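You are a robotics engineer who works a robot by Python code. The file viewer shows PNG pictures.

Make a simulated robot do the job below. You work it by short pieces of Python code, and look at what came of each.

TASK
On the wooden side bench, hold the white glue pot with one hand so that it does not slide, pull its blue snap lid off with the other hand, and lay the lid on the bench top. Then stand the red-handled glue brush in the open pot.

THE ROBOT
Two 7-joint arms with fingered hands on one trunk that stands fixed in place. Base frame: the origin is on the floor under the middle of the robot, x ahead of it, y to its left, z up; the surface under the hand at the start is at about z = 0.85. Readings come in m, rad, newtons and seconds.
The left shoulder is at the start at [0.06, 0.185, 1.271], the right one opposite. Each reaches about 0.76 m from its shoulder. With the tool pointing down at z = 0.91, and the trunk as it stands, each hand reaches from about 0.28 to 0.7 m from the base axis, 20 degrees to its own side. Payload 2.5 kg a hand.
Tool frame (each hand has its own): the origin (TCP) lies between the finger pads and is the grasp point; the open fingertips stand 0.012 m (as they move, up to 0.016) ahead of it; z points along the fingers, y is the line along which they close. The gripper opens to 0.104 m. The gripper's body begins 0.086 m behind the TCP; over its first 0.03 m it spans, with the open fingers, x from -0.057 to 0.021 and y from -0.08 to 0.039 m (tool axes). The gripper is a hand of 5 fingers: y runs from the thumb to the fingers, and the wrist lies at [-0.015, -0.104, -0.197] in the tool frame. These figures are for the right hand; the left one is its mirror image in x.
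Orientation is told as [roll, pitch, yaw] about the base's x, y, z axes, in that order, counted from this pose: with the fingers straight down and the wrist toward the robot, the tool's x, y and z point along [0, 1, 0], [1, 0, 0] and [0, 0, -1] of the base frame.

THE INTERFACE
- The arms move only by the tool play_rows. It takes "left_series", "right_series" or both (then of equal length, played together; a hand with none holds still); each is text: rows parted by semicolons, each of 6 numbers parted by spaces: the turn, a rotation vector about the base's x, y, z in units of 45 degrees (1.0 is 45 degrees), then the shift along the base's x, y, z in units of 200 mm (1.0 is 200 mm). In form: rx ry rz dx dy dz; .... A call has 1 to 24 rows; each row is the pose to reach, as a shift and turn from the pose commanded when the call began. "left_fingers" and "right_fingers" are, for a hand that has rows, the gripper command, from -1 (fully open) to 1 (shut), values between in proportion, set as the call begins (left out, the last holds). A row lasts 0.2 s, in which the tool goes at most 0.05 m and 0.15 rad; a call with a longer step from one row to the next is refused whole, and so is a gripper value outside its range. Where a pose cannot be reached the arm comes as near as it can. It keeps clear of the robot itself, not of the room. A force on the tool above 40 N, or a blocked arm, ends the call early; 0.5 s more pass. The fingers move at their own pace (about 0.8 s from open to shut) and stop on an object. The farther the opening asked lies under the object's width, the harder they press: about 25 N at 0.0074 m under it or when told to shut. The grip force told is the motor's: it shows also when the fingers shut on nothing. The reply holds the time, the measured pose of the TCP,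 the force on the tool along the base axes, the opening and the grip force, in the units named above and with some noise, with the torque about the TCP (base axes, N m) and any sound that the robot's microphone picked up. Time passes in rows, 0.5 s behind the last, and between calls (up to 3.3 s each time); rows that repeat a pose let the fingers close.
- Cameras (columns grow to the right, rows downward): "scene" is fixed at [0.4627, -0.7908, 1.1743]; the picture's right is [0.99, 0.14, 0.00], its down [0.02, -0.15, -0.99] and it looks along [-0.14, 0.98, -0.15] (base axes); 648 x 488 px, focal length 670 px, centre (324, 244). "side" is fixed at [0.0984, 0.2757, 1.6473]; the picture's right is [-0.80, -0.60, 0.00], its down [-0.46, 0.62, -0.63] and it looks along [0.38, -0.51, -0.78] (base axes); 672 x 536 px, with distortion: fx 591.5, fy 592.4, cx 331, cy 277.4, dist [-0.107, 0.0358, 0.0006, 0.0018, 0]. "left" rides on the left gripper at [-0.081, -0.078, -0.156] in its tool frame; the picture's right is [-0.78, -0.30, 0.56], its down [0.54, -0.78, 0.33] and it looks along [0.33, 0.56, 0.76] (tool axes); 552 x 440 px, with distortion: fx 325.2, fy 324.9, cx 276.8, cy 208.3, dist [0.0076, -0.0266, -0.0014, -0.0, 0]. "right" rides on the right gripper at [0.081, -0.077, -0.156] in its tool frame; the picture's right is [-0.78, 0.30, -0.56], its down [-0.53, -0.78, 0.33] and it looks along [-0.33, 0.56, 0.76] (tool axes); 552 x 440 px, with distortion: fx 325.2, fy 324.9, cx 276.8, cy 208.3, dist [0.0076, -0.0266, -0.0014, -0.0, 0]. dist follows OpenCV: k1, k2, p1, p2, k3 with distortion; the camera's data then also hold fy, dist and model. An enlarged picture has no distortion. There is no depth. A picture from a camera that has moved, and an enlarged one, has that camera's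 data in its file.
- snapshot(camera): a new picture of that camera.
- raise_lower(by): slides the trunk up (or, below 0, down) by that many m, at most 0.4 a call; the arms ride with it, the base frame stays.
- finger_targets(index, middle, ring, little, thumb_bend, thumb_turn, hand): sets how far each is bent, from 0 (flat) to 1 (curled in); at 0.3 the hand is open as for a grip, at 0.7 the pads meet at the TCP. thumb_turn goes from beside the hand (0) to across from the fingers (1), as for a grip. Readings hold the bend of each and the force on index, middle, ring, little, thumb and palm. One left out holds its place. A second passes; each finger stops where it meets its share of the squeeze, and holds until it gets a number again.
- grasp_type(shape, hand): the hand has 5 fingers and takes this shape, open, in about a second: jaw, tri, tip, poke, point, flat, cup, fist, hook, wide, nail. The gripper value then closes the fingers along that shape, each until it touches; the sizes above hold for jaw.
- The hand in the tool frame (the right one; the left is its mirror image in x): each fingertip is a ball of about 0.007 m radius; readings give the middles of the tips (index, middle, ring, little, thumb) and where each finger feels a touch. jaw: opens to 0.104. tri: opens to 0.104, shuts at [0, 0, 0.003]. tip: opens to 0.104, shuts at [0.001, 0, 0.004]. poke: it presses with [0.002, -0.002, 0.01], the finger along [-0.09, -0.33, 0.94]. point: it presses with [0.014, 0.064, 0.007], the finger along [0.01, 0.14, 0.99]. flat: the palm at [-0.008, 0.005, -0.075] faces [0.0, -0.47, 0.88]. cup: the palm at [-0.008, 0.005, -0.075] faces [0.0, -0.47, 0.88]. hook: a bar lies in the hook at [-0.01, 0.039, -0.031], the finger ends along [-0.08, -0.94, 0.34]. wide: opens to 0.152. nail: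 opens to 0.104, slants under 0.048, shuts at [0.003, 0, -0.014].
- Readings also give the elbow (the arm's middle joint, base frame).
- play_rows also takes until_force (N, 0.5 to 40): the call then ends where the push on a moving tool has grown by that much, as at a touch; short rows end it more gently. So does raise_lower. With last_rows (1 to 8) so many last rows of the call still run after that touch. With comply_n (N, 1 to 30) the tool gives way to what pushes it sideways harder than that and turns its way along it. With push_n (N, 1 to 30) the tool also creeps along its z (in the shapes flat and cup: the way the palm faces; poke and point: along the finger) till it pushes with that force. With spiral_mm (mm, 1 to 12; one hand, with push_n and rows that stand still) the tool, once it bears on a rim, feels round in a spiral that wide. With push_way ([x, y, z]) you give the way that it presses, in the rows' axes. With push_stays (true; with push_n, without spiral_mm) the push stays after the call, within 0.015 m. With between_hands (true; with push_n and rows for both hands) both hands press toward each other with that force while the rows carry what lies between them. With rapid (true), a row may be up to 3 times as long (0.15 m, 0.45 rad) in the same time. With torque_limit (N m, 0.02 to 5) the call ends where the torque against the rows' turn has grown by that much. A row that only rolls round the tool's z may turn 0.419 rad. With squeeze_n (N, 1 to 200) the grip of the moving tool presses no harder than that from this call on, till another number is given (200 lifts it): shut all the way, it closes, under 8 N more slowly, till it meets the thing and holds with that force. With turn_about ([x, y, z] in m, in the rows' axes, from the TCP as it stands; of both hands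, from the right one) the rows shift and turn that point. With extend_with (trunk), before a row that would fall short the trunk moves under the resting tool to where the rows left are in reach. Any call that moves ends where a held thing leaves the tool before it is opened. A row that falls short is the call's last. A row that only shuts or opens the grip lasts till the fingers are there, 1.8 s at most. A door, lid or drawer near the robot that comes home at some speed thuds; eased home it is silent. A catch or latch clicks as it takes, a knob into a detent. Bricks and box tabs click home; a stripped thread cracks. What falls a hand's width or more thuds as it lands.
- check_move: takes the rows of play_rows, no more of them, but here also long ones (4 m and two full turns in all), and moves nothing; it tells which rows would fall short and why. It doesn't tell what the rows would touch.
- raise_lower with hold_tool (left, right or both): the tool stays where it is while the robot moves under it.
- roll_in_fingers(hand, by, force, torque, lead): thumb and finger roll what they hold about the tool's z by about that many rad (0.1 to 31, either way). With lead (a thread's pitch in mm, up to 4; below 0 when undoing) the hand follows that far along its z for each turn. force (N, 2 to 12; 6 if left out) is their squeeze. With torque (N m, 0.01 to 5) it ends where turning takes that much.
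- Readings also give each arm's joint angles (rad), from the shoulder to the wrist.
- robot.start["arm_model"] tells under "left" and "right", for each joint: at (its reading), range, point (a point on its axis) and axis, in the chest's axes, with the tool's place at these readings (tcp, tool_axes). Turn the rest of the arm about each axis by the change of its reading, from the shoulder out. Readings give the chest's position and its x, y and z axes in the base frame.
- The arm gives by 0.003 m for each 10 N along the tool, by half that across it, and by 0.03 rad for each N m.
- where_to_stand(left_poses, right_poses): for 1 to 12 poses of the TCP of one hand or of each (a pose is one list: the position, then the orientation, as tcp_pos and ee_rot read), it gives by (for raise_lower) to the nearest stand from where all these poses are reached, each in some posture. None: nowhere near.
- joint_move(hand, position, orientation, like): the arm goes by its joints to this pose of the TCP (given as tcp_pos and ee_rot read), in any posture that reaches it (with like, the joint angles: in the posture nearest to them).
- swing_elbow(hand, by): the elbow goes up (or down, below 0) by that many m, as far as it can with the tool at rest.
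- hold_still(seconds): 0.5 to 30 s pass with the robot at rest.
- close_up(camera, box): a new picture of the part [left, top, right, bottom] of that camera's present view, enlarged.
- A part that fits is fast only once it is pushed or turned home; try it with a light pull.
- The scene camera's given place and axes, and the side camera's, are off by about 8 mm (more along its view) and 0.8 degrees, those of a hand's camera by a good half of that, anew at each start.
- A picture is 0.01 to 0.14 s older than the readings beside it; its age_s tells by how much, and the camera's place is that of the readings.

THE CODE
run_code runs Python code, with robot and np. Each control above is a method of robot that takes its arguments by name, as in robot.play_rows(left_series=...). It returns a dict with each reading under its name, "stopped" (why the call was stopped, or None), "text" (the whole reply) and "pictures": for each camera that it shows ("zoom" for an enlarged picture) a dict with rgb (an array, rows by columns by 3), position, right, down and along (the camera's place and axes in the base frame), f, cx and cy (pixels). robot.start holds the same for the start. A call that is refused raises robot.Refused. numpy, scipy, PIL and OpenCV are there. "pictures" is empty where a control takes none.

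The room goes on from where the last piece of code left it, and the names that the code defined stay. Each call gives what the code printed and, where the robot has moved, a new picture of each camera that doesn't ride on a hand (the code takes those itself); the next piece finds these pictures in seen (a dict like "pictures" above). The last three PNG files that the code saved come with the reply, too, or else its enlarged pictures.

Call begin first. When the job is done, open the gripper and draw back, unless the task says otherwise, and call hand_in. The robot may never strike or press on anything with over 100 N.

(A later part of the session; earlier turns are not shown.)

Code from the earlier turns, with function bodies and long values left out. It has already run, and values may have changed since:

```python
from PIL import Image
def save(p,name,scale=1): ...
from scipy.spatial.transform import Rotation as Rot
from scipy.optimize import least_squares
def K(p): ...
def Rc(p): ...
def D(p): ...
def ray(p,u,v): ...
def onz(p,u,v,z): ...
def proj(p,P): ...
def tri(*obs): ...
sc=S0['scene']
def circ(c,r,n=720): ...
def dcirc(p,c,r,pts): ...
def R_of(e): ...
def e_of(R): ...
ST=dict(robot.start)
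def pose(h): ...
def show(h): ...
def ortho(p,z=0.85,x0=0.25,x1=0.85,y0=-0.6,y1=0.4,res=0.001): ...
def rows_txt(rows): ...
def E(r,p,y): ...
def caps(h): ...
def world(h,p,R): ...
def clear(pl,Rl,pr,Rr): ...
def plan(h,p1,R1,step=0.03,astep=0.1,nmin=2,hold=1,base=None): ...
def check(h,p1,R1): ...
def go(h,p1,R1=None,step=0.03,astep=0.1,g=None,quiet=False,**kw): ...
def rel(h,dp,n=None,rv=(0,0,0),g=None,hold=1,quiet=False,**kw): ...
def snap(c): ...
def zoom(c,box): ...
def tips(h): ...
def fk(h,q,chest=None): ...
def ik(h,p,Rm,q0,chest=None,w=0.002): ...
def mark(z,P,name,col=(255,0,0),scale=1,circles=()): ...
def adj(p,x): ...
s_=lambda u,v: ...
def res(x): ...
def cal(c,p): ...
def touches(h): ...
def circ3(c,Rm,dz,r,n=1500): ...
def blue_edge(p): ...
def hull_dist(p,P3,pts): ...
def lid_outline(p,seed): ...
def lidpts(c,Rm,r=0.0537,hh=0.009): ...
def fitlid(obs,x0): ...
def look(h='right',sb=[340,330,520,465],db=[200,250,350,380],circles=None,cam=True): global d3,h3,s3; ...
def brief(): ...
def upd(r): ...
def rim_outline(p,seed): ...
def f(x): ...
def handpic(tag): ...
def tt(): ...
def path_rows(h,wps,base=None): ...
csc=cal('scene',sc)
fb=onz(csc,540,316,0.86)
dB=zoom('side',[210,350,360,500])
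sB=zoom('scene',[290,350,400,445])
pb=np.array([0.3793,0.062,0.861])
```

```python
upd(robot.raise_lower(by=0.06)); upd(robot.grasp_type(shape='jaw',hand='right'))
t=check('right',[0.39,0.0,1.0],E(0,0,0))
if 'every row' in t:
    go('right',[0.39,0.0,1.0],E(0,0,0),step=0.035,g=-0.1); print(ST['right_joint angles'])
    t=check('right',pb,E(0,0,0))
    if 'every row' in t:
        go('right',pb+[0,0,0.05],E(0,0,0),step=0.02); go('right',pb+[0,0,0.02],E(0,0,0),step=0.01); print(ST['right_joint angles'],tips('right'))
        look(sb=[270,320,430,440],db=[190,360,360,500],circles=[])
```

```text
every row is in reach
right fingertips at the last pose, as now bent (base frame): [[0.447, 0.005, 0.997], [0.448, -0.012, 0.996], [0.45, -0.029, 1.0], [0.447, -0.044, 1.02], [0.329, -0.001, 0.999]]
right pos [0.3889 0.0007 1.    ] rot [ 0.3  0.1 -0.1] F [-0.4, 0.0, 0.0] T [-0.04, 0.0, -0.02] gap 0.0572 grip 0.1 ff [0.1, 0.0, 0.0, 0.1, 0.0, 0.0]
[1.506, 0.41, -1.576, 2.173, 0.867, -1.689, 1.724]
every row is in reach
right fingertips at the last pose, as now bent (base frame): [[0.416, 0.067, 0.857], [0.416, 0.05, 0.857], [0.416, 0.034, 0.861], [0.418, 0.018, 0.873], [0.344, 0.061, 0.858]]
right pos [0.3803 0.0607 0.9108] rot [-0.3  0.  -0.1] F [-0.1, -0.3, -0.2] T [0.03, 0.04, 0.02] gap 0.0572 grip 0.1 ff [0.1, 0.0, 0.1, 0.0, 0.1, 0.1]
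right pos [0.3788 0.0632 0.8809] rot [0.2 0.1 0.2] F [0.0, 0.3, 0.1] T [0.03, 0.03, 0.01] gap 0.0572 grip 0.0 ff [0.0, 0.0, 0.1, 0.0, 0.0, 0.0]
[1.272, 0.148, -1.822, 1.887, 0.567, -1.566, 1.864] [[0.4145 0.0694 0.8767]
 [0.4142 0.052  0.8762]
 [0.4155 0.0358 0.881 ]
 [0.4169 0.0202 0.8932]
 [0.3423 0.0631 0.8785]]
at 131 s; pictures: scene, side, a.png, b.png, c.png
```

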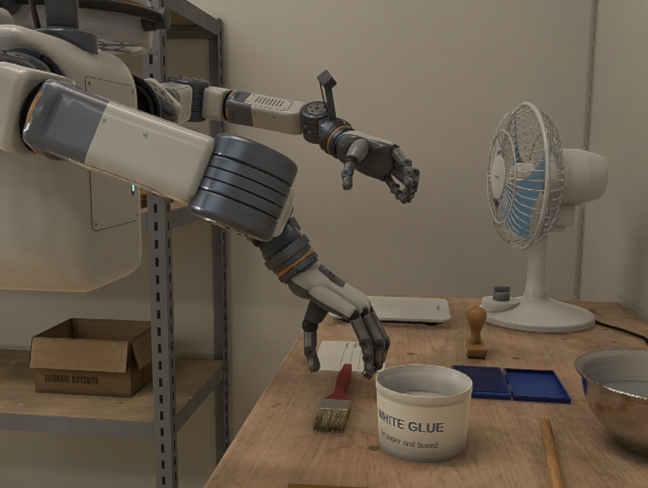

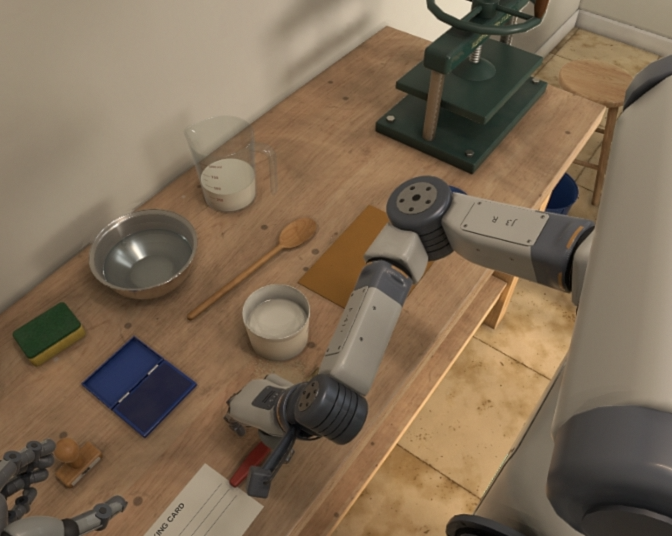

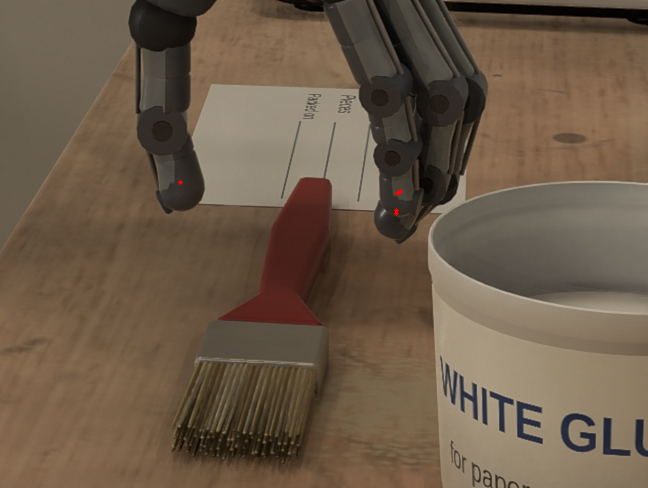

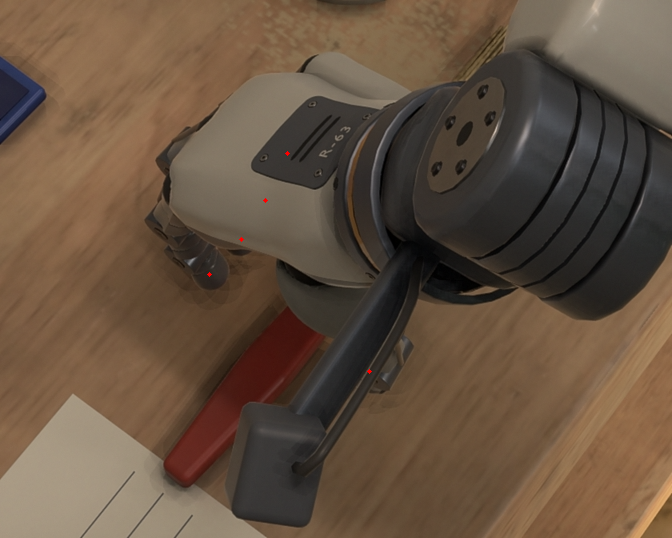

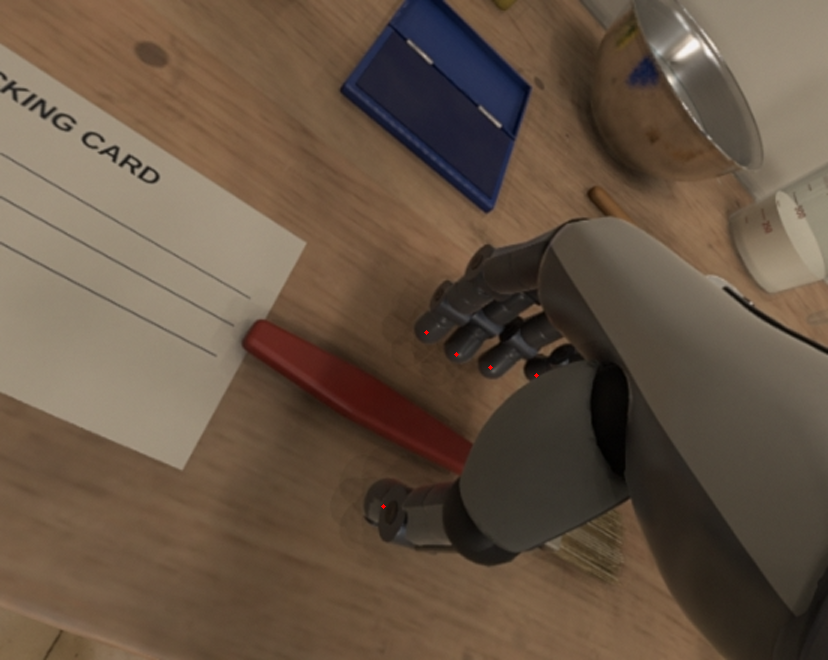

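```python
rel('right',[0,0,0.012],n=2,quiet=True)
upd(robot.grasp_type(shape='tri',hand='right'))
rel('right',[0,0,0],n=4,g=0.27); print(ST['right_fingertips'])
go('right',[0.3795,0.058,0.872],E(0,0,0),step=0.008)
rel('right',[0,0,-0.014],n=9,until_force=2); print(tips('right'))
look(sb=[280,340,410,440],db=[190,360,360,500],circles=[])
```

```text
right pos [0.3786 0.0618 0.8914] rot [0.2 0.1 0.2] F [-0.3, 1.4, -0.6] T [0.02, 0.0, 0.0] gap 0.0387 grip 0.1 ff [0.1, 0.0, 0.1, 0.1, 0.1, 0.0]
[[0.0087, 0.026, 0.0043], [-0.0075, 0.0257, 0.0031], [-0.0246, -0.0075, -0.055], [-0.0361, -0.0075, -0.0624], [-0.0004, -0.0271, 0.0031]]
right pos [0.3794 0.0589 0.8733] rot [ 0.2  0.1 -0.2] F [0.1, -0.2, -0.2] T [-0.02, -0.02, 0.03] gap 0.0387 grip 0.0 ff [0.0, 0.0, 0.0, 0.1, 0.0, 0.0]
STOPPED: stopped in row 9 (right hand): the force on the tool changed by as much as was asked; the commanded pose now lies on the row's line, as far along as the tool got
right pos [0.3801 0.06   0.8606] rot [ 0.2  0.2 -0.2] F [-0.5, -0.6, -0.3] T [-0.02, 0.01, -0.02] gap 0.0386 grip 0.0 ff [0.1, 0.0, 0.1, 0.1, 0.4, 0.0]
[[0.4064 0.0697 0.8567]
 [0.4066 0.0515 0.8564]
 [0.3727 0.0353 0.9155]
 [0.3727 0.0237 0.9229]
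 [0.353  0.0597 0.8576]]
at 138 s; pictures: scene, side, a.png, b.png, c.png
```

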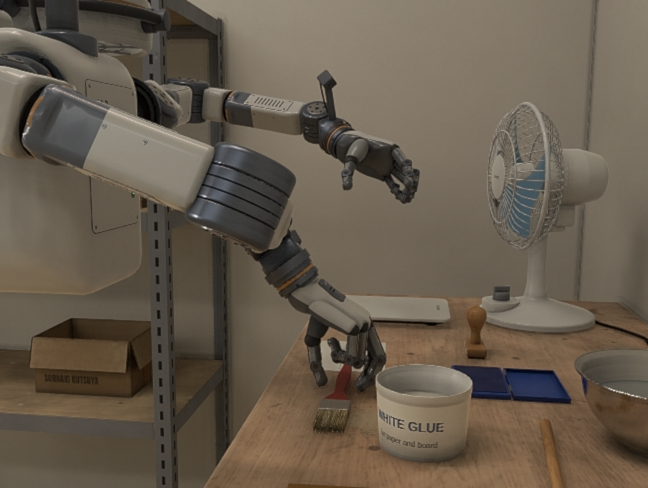

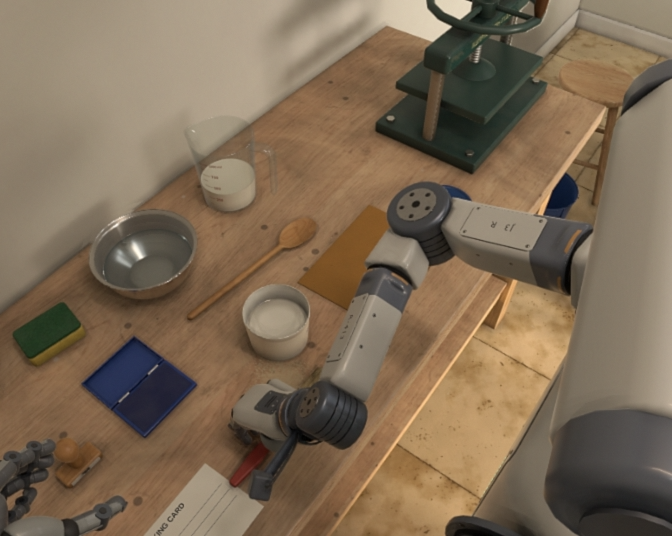

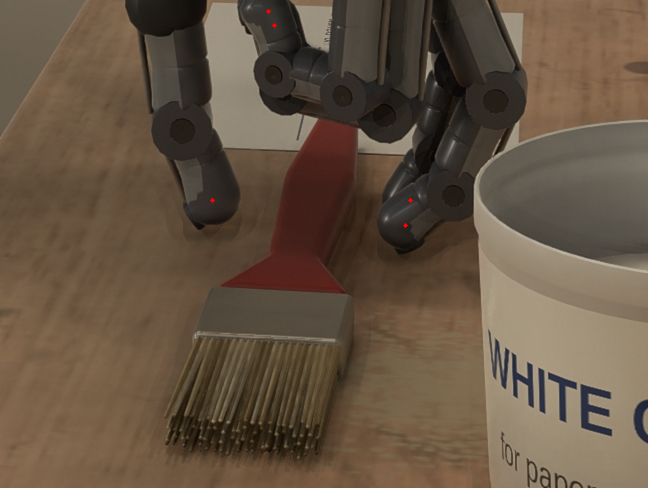

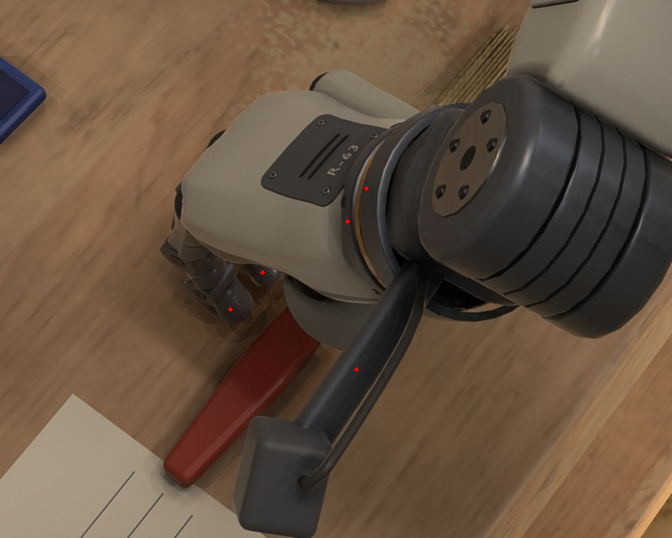

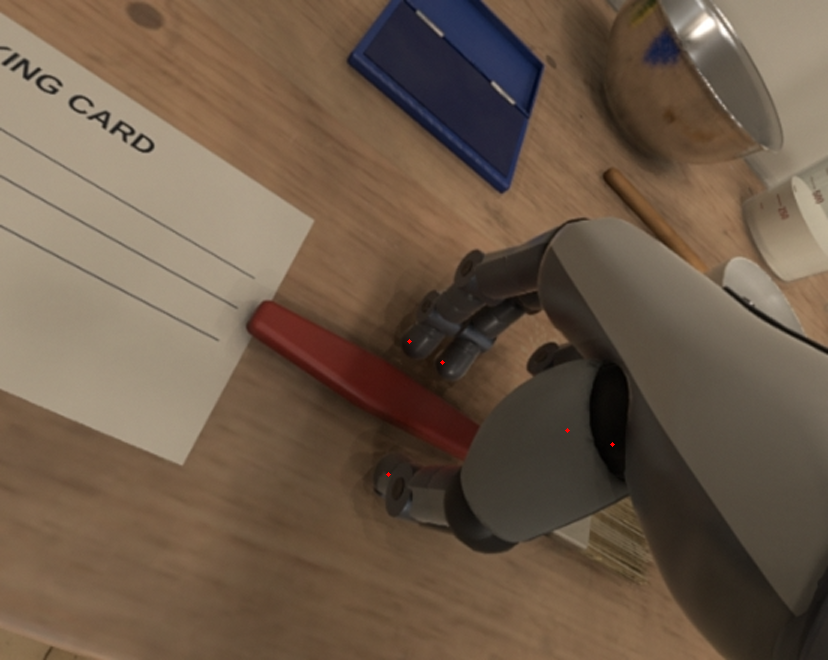

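```python
rel('right',[0,0,0.0003],n=5,g=1,squeeze_n=12); tt(); print(tips('right'))
rel('right',[0,0,0.012],n=3,hold=2); tt()
hA=snap('right'); z1=zoom('scene',[280,340,410,440])
upd(robot.hold_still(seconds=3)); tt()
hB=snap('right'); z2=zoom('scene',[280,340,410,440])
Image.fromarray(np.hstack([z1['rgb'],z2['rgb']]).astype(np.uint8)).save('a.png'); Image.fromarray(np.hstack([hA['rgb'],hB['rgb']]).astype(np.uint8)).save('b.png')
```

```text
right pos [0.3802 0.0591 0.8615] rot [ 0.2  0.1 -0.2] F [-0.9, -0.2, 0.7] T [0.0, -0.03, -0.03] gap 0.0188 grip 12.2 ff [5.6, 5.9, 0.0, 0.1, 11.5, 0.2]
t 139.8 F None ff [5.6, 5.9, 0.0, 0.1, 11.5, 0.2] gap 0.0188 touch [[0.0086, 0.0102, 0.0044], [-0.0089, 0.0112, 0.004], None, None, [0.0001, -0.0139, 0.0029]]
[[0.3937 0.0681 0.8582]
 [0.3956 0.0501 0.8576]
 [0.3729 0.0346 0.9213]
 [0.3727 0.0231 0.9271]
 [0.3614 0.0591 0.859 ]]
right pos [0.3789 0.0578 0.8731] rot [ 0.2  0.2 -0.2] F [0.6, 0.2, 0.0] T [0.04, 0.03, 0.01] gap 0.0185 grip 11.6 ff [5.8, 5.5, 0.0, 0.0, 11.4, 0.0]
t 140.9 F [0.27, -0.06, -0.39] ff [5.8, 5.5, 0.0, 0.0, 11.4, 0.0] gap 0.0185 touch [[0.0077, 0.009, 0.0033], [-0.0088, 0.0107, 0.0048], None, None, [-0.0005, -0.0141, 0.0026]]
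t 143.9 F [0.15, 0.02, -0.4] ff [4.8, 6.3, 0.1, 0.0, 11.3, 0.0] gap 0.0187 touch [[0.0074, 0.0095, 0.0042], [-0.0087, 0.011, 0.0044], None, None, [-0.0012, -0.0142, 0.0034]]
at 144 s; pictures: scene, side, a.png, b.png
```

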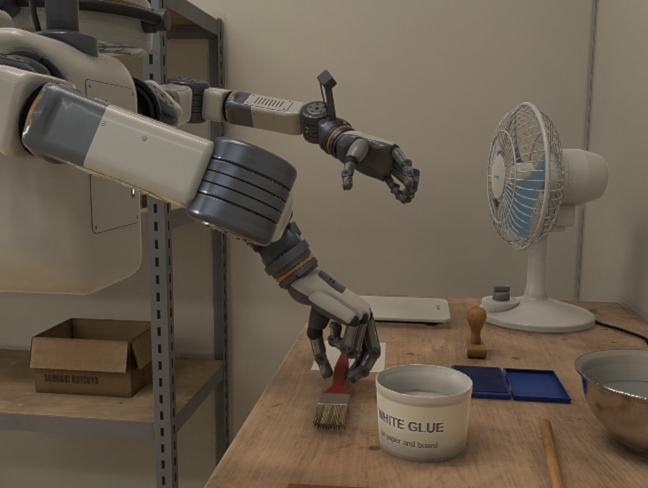

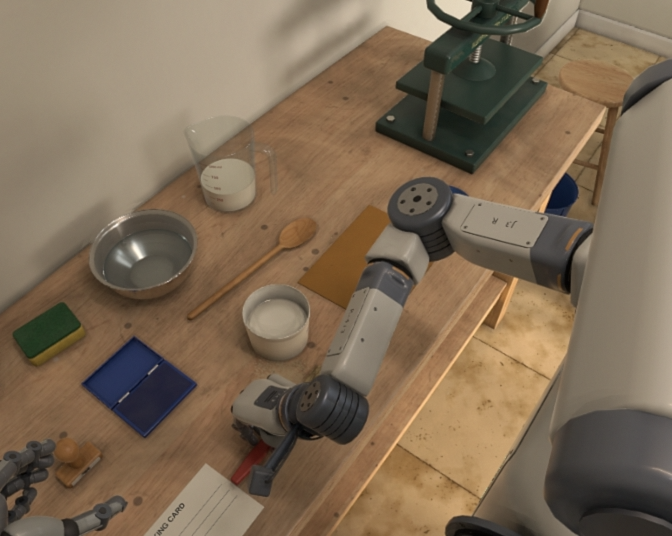

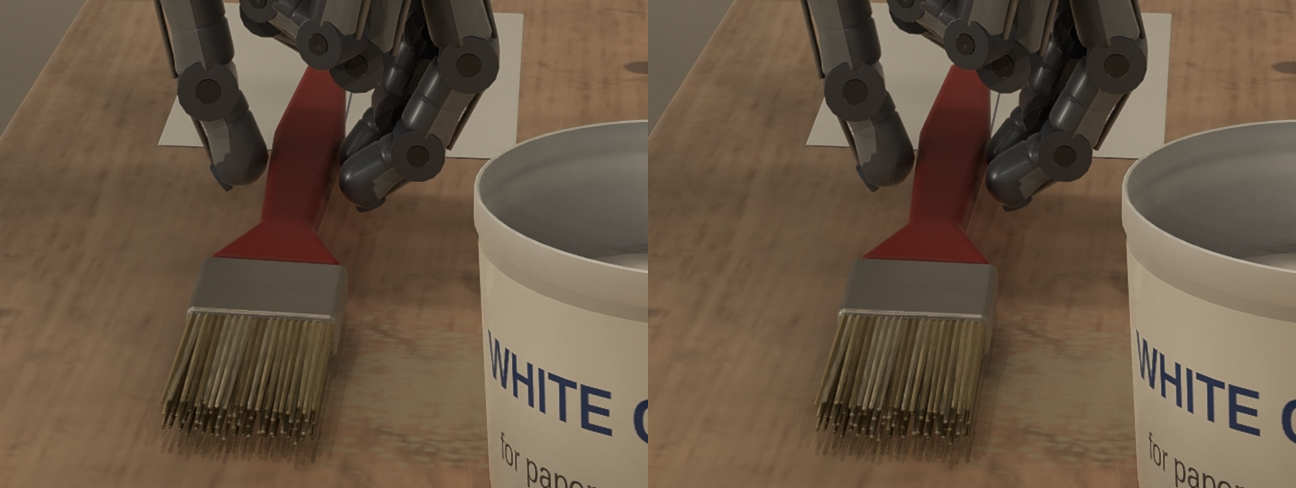

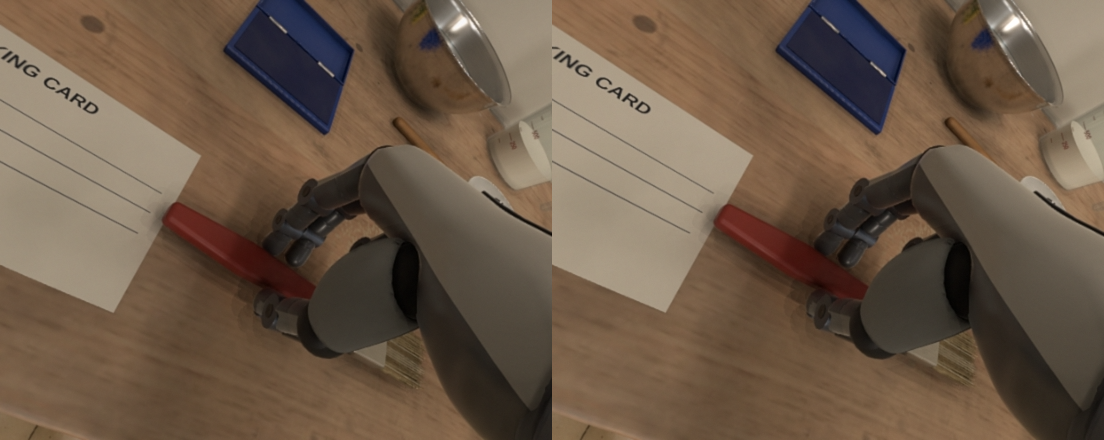

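```python
p0,Ra=pose('right')
wps=[(p0+[0,0,0.04],Ra,2),([0.385,0.03,1.0],E(35,0,0),7),([0.42,-0.03,1.10],E(74,0,0),8),([0.45,-0.04,1.105],E(74,0,0),2)]
rows=path_rows('right',wps); t=robot.check_move(right_series=rows_txt(rows))['text']; print(t)
if 'every row' in t:
    r=upd(robot.play_rows(right_series=rows_txt(rows+[rows[-1]]*2))); show('right'); tt(); print(ST['right_joint angles'],ST['right_elbow'])
    s5=zoom('scene',[290,190,490,420]); d5=zoom('side',[170,230,370,420]); l5=snap('left')
    save(s5,'a.png'); save(d5,'b.png'); save(l5,'c.png',1.5)
```

```text
every row is in reach
right fingertips at the last pose, as now bent (base frame): [[0.465, -0.033, 1.114], [0.467, -0.038, 1.096], [0.446, -0.11, 1.1], [0.445, -0.117, 1.09], [0.432, -0.037, 1.105]]
right pos [ 0.4513 -0.0378  1.1055] rot [73.7 -0.3 -0.1] F [0.3, 0.3, -0.4] T [0.0, -0.03, 0.01] gap 0.0187 grip 12.2 ff [4.8, 6.4, 0.1, 0.0, 11.4, 0.0]
t 148.2 F [0.36, -0.05, -0.59] ff [4.8, 6.4, 0.1, 0.0, 11.4, 0.0] gap 0.0187 touch [[0.0086, 0.0088, 0.004], [-0.0093, 0.0109, 0.0041], None, None, [-0.0001, -0.0142, 0.0024]]
[1.396, 1.183, -1.627, 2.108, 0.915, -0.08, 1.888] [0.1785, -0.4251, 1.1898]
at 148 s; pictures: scene, side, a.png, b.png, c.png
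```

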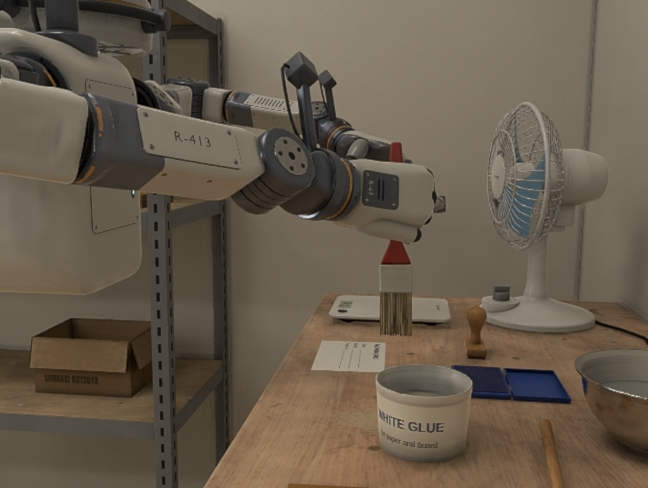

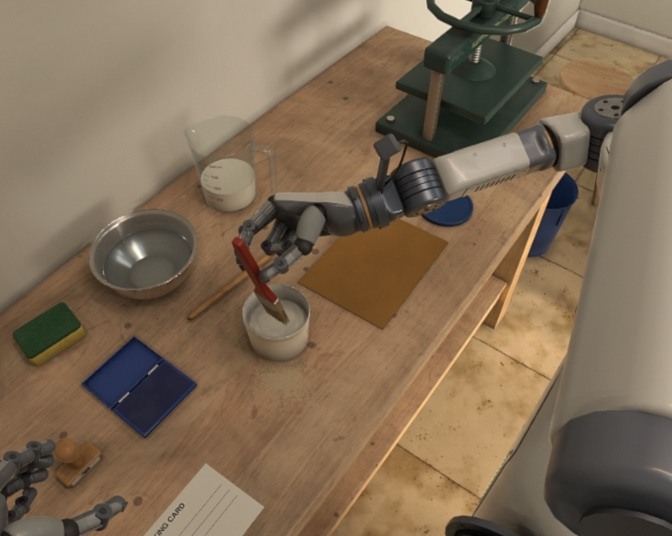

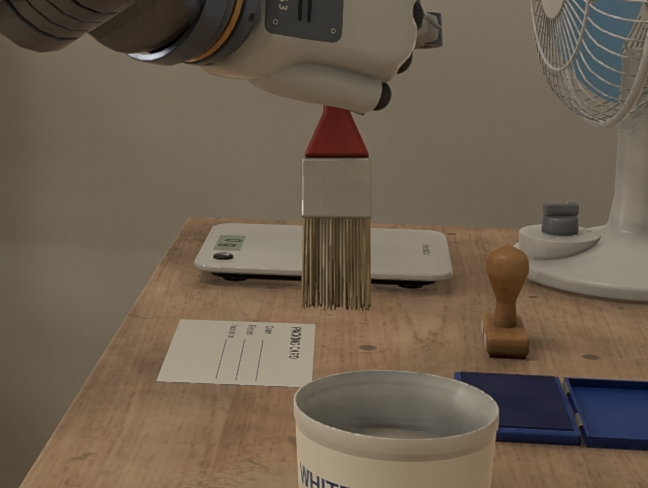

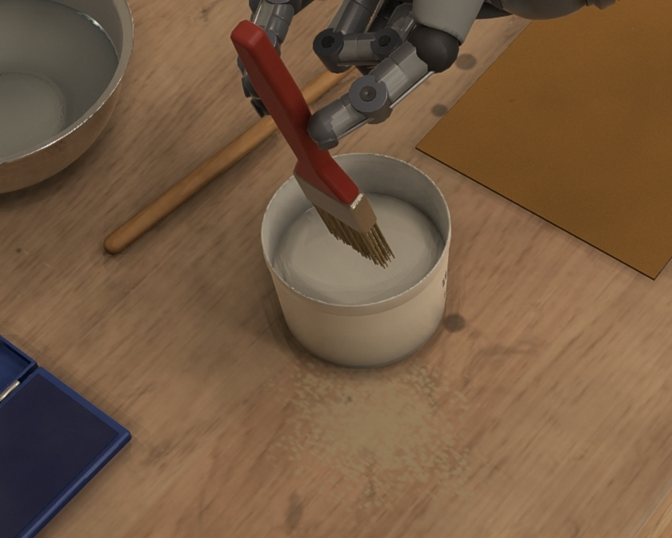

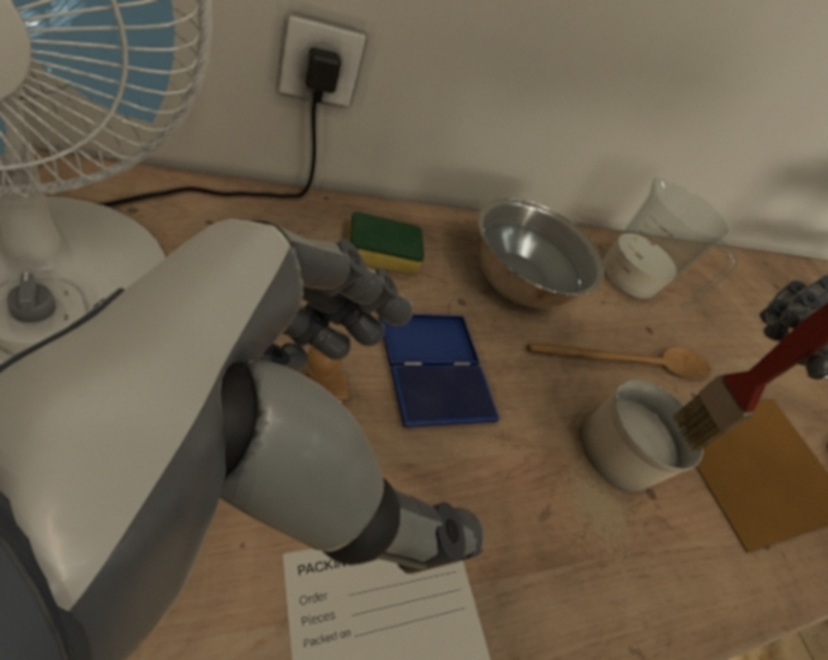

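```python
s6=snap('scene'); cs,cd=cal('scene',s5),cal('side',d5)
tail,e1=tri((cal('scene',s6),396.5,142.5),(cd,244,30)); print('tail',tail,e1)
tipc,e2=tri((cs,336,308),(cd,364,245),(cal('left',l5),*s_(684,432))); print('tip',tipc,e2)
fc,e3=tri((cs,303,158),(cd,361,196)); print('ferrule top -x corner',fc,e3)
ax=(tail-tipc); print(np.linalg.norm(ax),np.degrees(np.arctan2(ax[1],ax[2])),np.degrees(np.arctan2(ax[0],ax[2])))
rimA=[(294,402),(310,382),(350,372),(400,371),(450,380),(490,398),(498,413),(470,432),(400,439),(330,427)]
rimB=[(262,232),(275,192),(340,155),(380,154),(425,175),(450,215),(440,262),(400,293),(350,306),(300,295),(272,266)]
def f(x): return np.r_[dcirc(cs,x[:3],x[3],rimA),dcirc(cd,x[:3],x[3],rimB)]
s=least_squares(f,[.4848,-.097,.924,.051],x_scale=1e-3); print(s.x,np.abs(s.fun).max()); RIM=s.x
p,Rm=pose('right'); tipT=Rm.T@(tipc-p); tailT=Rm.T@(tail-p); print(tipT,tailT)
```

```text
tail [ 0.4492 -0.0167  1.173 ] [0.0005, 0.0005]
tip [ 0.4541 -0.0705  0.9627] [0.0014, 0.0013, 0.0026]
ferrule top -x corner [ 0.4337 -0.0538  1.0385] [0.0002, 0.0002]
0.2170873756503881 14.34912284354169 -1.3353410688150658
[ 0.4839 -0.0978  0.9231  0.0505] 2.1337453086614477
[-0.1462  0.0021  0.0086] [ 0.0707 -0.0018  0.0013]
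at 148 s; pictures: none, as the robot has not moved
```

```python
RB=E(76.5,0.5,0)
def tcp_for(tip,Rm=None): return np.array(tip)-(RB if Rm is None else Rm)@tipT
check('right',tcp_for([0.4845,-0.077,0.85]),RB)
go('right',tcp_for([0.4845,-0.077,0.945]),RB,step=0.012)
go('right',tcp_for([0.4845,-0.077,0.885]),RB,step=0.008,until_force=2.5); tt()
p,Rm=pose('right'); print('tip',p+Rm@tipT)
def lookb():
    global s5,d5,l5
    s5=zoom('scene',[330,290,530,470]); d5=zoom('side',[200,240,350,380]); l5=zoom('left',[360,200,552,350])
    p,Rm=pose('right'); P=[p+Rm@(tipT+(tailT-tipT)*k) for k in(0,0.212,0.355,1)]
    mark(cal('scene',s5),P,'a.png'); mark(cal('side',d5),P,'b.png'); mark(cal('left',l5),P,'c.png')
lookb()
```

```text
every row is in reach
right fingertips at the last pose, as now bent (base frame): [[0.497, -0.047, 1.003], [0.499, -0.051, 0.986], [0.478, -0.123, 0.986], [0.477, -0.13, 0.975], [0.464, -0.05, 0.994]]
right pos [ 0.4833 -0.0535  1.0895] rot [76.3  0.6 -0.5] F [-0.4, -0.4, -0.8] T [0.01, 0.0, 0.04] gap 0.0189 grip 12.2 ff [5.5, 6.0, 0.1, 0.0, 11.4, 0.1]
right pos [ 0.4836 -0.0504  1.029 ] rot [76.7  0.7  0.1] F [0.3, -0.6, -1.0] T [0.0, 0.01, 0.02] gap 0.0184 grip 11.8 ff [4.8, 6.9, 0.1, 0.0, 11.8, 0.0]
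t 152.4 F None ff [4.8, 6.9, 0.1, 0.0, 11.8, 0.0] gap 0.0184 touch [[0.0088, 0.0094, 0.0034], [-0.0101, 0.0102, 0.0042], None, None, [0.0003, -0.0137, 0.0028]]
tip [ 0.484  -0.0758  0.8847]
at 152 s; pictures: scene, side, a.png, b.png, c.png
```

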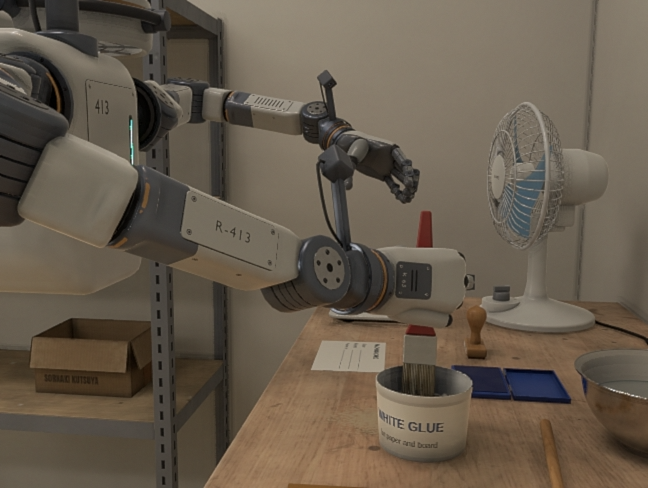

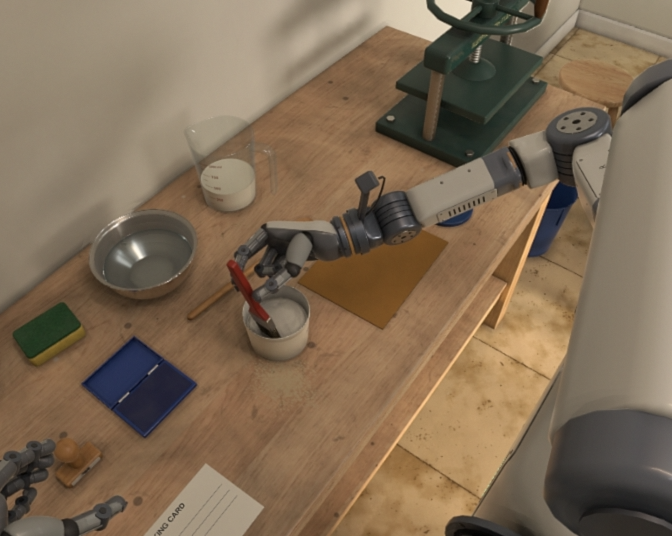

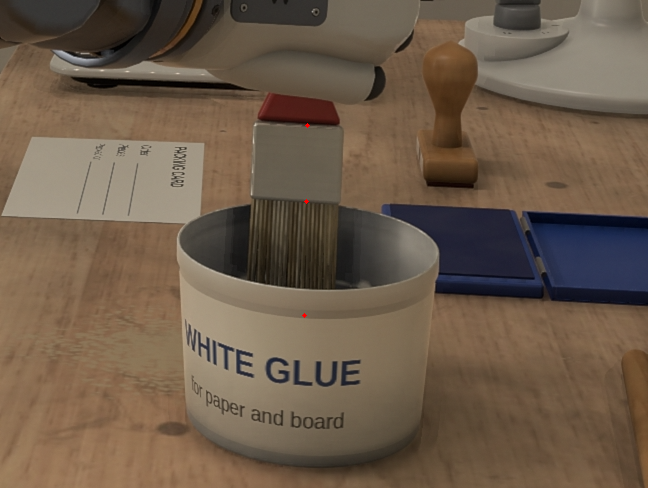

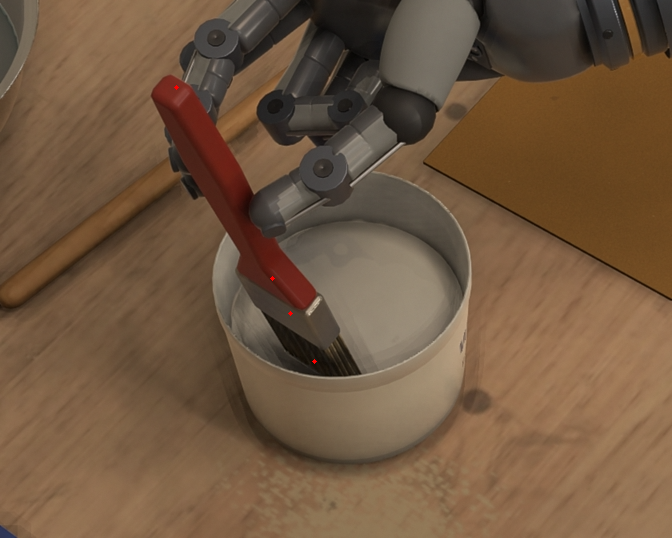

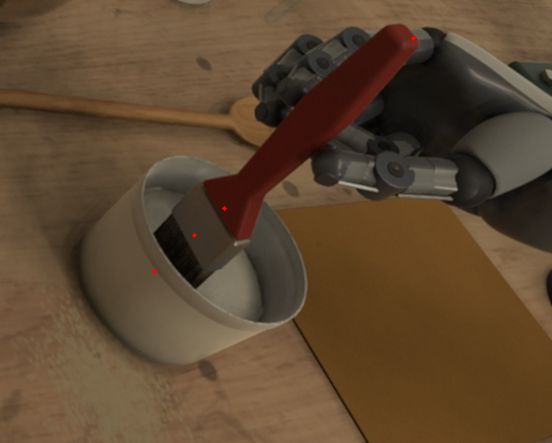

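```python
rel('right',[0.0035,-0.001,-0.018],n=4,until_force=2.5)
r=rel('right',[0,0,-0.02],n=12,until_force=1.8); tt()
upd(robot.hold_still(seconds=0.8)); tt()
p,Rm=pose('right'); print('tip',p+Rm@tipT)
lookb()
```

```text
right pos [ 0.4879 -0.054   1.0094] rot [76.7  0.6  0.1] F [-0.1, 0.5, 0.4] T [0.01, 0.0, 0.0] gap 0.0183 grip 12.6 ff [4.4, 7.1, 0.1, 0.0, 11.5, 0.0]
STOPPED: stopped in row 9 (right hand): the force on the tool changed by as much as was asked; the commanded pose now lies on the row's line, as far along as the tool got
right pos [ 0.488  -0.0512  1.0003] rot [76.7  0.5 -0.1] F [0.8, 0.3, 0.1] T [-0.01, -0.05, -0.02] gap 0.0186 grip 11.6 ff [4.6, 6.7, 0.0, 0.1, 11.5, 0.0]
t 156.0 F None ff [4.6, 6.7, 0.0, 0.1, 11.5, 0.0] gap 0.0186 touch [[0.0083, 0.0088, 0.0044], [-0.0085, 0.0106, 0.0037], None, None, [0.0, -0.014, 0.0032]]
t 156.8 F [0.01, 0.04, 0.35] ff [4.6, 6.8, 0.0, 0.0, 11.5, 0.0] gap 0.0186 touch [[0.0083, 0.0093, 0.005], [-0.0091, 0.0112, 0.0042], None, None, [-0.0002, -0.0143, 0.0026]]
tip [ 0.4889 -0.0767  0.8561]
at 157 s; pictures: scene, side, a.png, b.png, c.png
```

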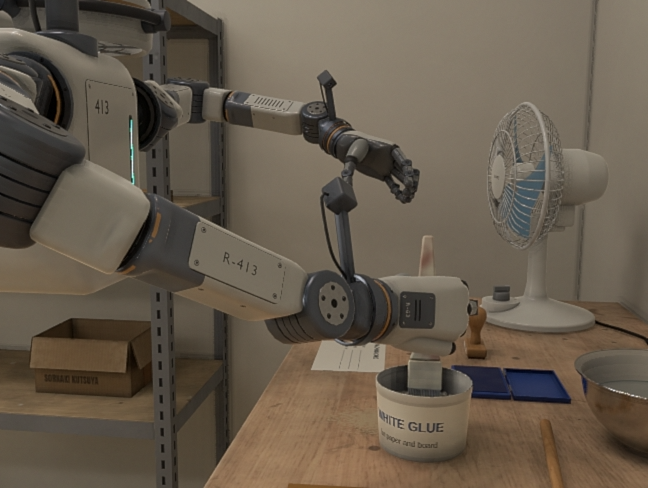

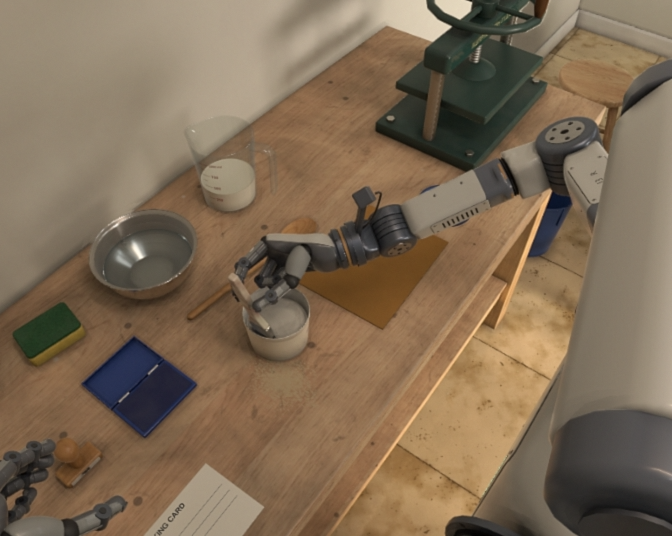

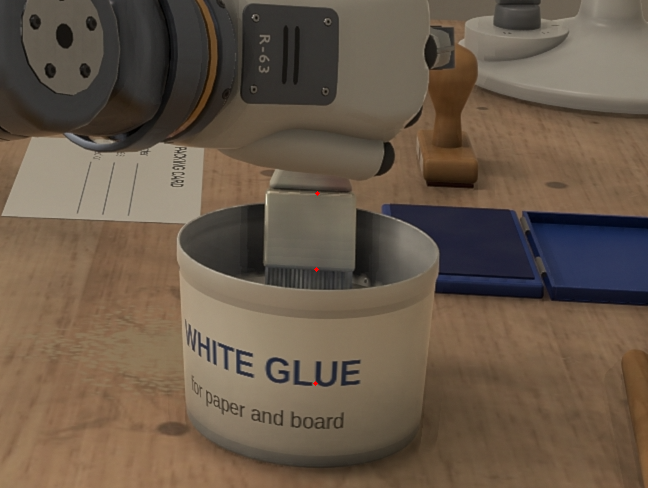

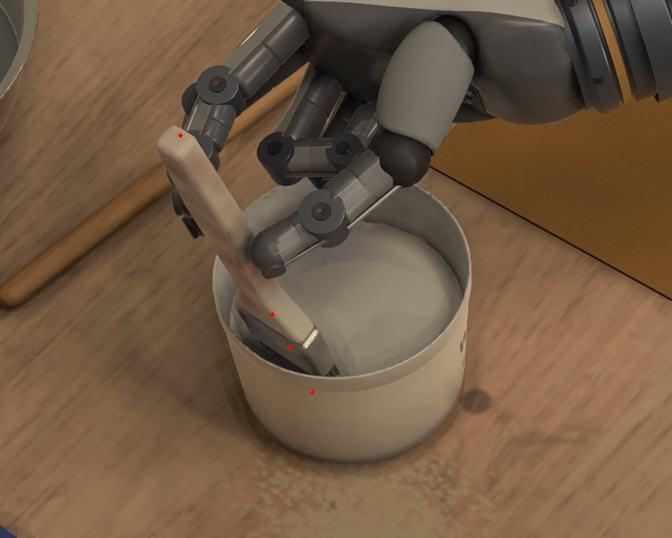

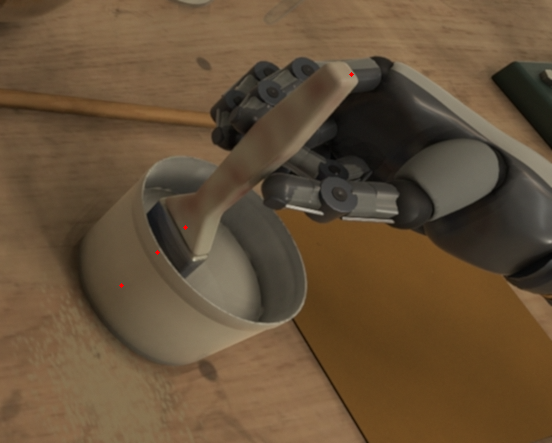

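```python
d6=zoom('side',[240,300,300,350]); s6=zoom('scene',[385,345,465,405]); l6=zoom('left',[385,245,465,309])
save(d6,'a.png'); save(s6,'b.png'); save(l6,'c.png')
cs,cd=cal('scene',s5),cal('side',d5)
print(tri((cs,265,194),(cd,319,328)))
print(onz(cd,305,346,0.9325),onz(cd,237,306,0.9325),onz(cd,319,328,0.935))
```

```text
(array([ 0.4679, -0.0667,  0.9324]), [0.0009, 0.0009])
[ 0.4678 -0.0572  0.9325] [ 0.5009 -0.0556  0.9325] [ 0.4676 -0.0655  0.935 ]
at 157 s; pictures: a.png, b.png, c.png
```

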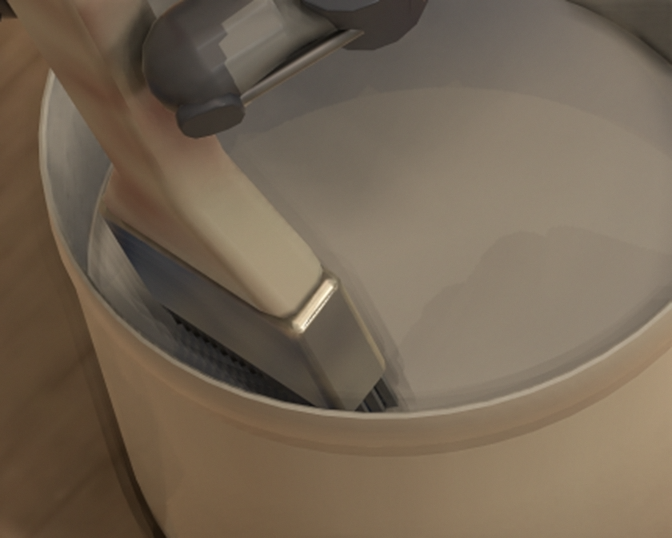

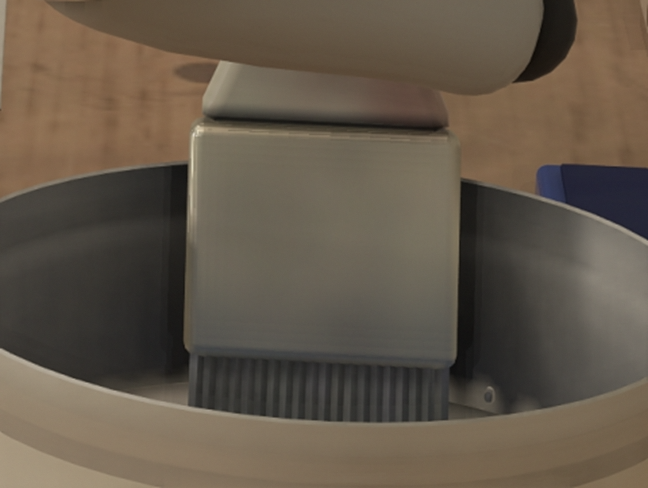

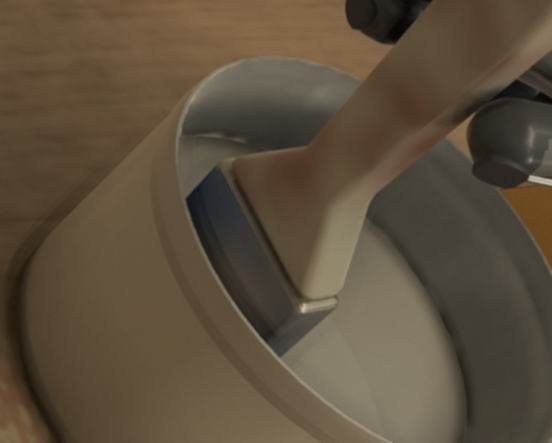

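```python
p,Rm=pose('right'); v=-(Rm@tipT); rv=np.radians([-1.8,0,0]); dp=Rot.from_rotvec(rv).apply(v)-v+[0,0.0012,0.0003]; print(dp)
rel('right',dp,n=6,rv=rv,hold=3); tt()
p,Rm=pose('right'); print('tip',p+Rm@tipT)
d6=zoom('side',[240,300,300,350]); s6=zoom('scene',[385,345,465,405]); l6=zoom('left',[385,245,465,309])
save(d6,'a.png'); save(s6,'b.png'); save(l6,'c.png')
```

```text
[ 0.      0.0057 -0.0006]
right pos [ 0.4858 -0.0456  1.0012] rot [75.2  0.2 -0.1] F [-0.9, 0.2, 0.5] T [-0.01, 0.01, 0.02] gap 0.0187 grip 12.2 ff [4.8, 6.8, 0.1, 0.0, 11.7, 0.1]
t 158.6 F [0.09, -0.22, -0.45] ff [4.8, 6.8, 0.1, 0.0, 11.7, 0.1] gap 0.0187 touch [[0.0082, 0.009, 0.0036], [-0.0086, 0.0111, 0.0036], None, None, [0.0005, -0.014, 0.003]]
tip [ 0.4873 -0.0746  0.8576]
at 159 s; pictures: scene, side, a.png, b.png, c.png
```

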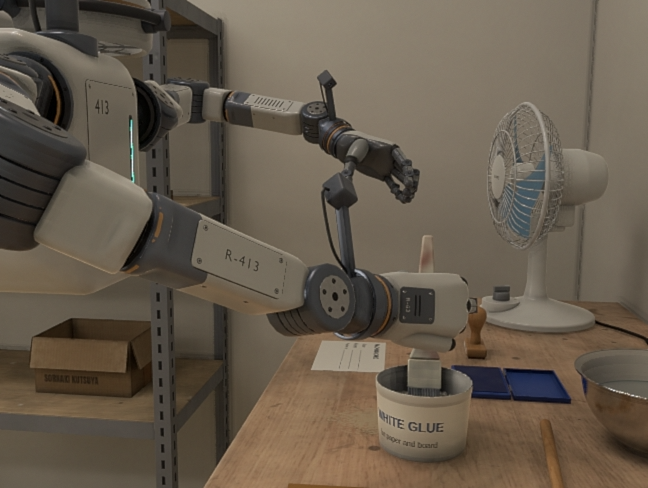

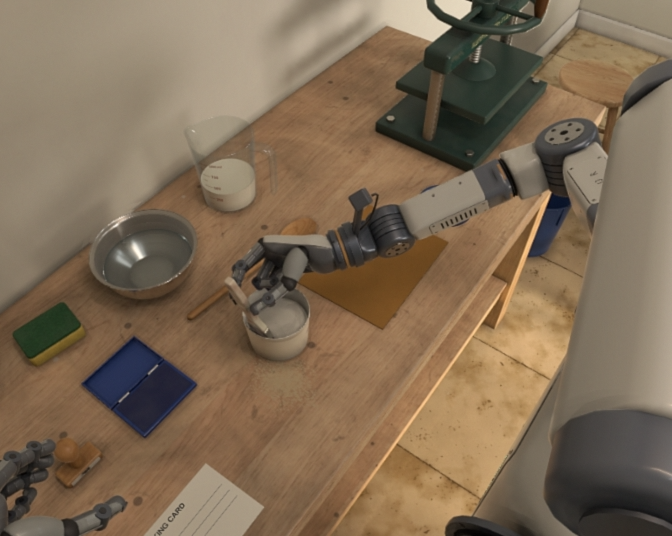

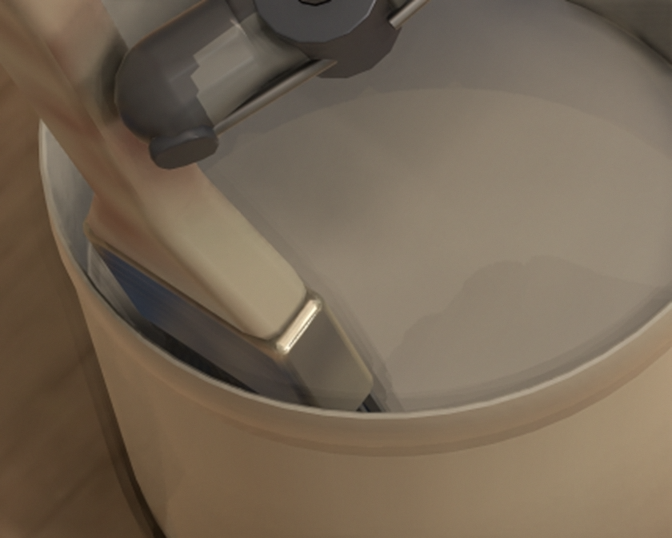

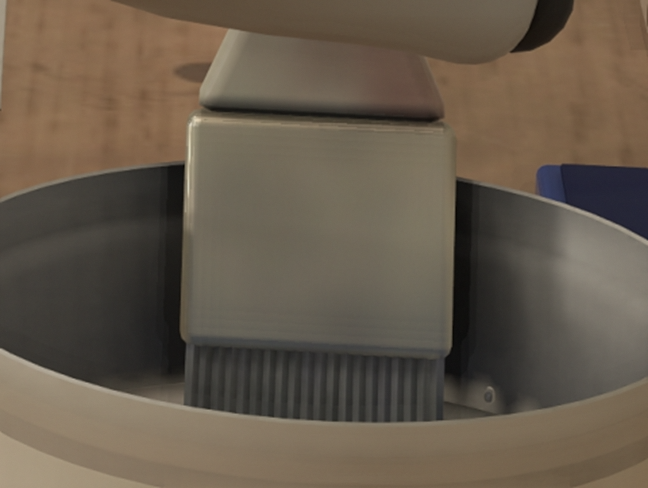

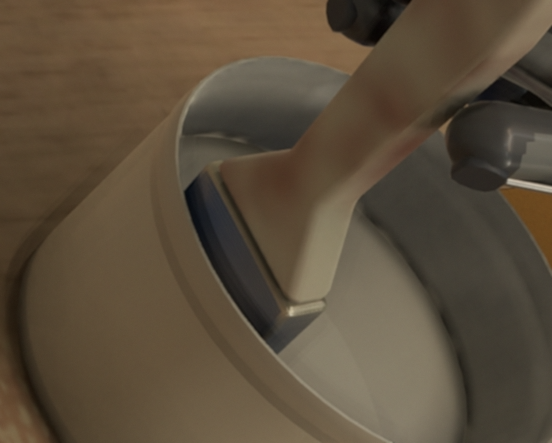

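```python
rel('right',[0,0,-0.0011],n=3,hold=3); tt()
rel('right',[0,0,0],n=4,g=1,squeeze_n=2); tt()
rel('right',[0,0,0],n=4,g=0.42); tt()
za_=zoom('side',[200,250,330,370])
upd(robot.hold_still(seconds=3)); tt()
zb_=zoom('side',[200,250,330,370])
Image.fromarray(np.hstack([za_['rgb'],zb_['rgb']]).astype(np.uint8)).save('a.png')
save(zoom('scene',[330,220,530,470]),'b.png'); save(zoom('left',[360,200,552,350]),'c.png')
```

```text
right pos [ 0.4865 -0.0464  1.0006] rot [75.2  0.2 -0.1] F [-0.1, -0.7, -1.0] T [0.0, 0.01, 0.0] gap 0.0178 grip 12.1 ff [4.0, 7.1, 0.1, 0.1, 11.2, 0.0]
t 159.9 F [-0.21, 0.06, 0.5] ff [4.0, 7.1, 0.1, 0.1, 11.2, 0.0] gap 0.0178 touch [[0.0079, 0.0084, 0.0047], [-0.0092, 0.0104, 0.0038], None, None, [-0.0014, -0.014, 0.0034]]
right pos [ 0.4865 -0.0463  1.0009] rot [75.2  0.2 -0.1] F [0.6, 0.3, 0.0] T [-0.02, -0.02, 0.0] gap 0.019 grip 2.5 ff [0.8, 1.9, 0.1, 0.1, 3.0, 0.0]
t 161.4 F [-0.06, 0.11, -0.25] ff [0.8, 1.9, 0.1, 0.1, 3.0, 0.0] gap 0.019 touch [[0.009, 0.0088, 0.0036], [-0.0088, 0.0119, 0.0045], None, None, [-0.0001, -0.0142, 0.0033]]
right pos [ 0.4865 -0.0463  1.0009] rot [75.2  0.2 -0.1] F [0.1, -0.6, 0.5] T [-0.01, -0.01, 0.01] gap 0.0296 grip 0.0 ff [0.1, 0.0, 0.0, 0.0, 0.1, 0.1]
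t 163.1 F [0.1, 0.03, 0.08] ff [0.1, 0.0, 0.0, 0.0, 0.1, 0.1] gap 0.0296 touch None
t 166.1 F [0.0, 0.0, -0.1] ff [0.0, 0.0, 0.0, 0.0, 0.0, 0.1] gap 0.0296 touch None
at 166 s; pictures: scene, side, a.png, b.png, c.png
```

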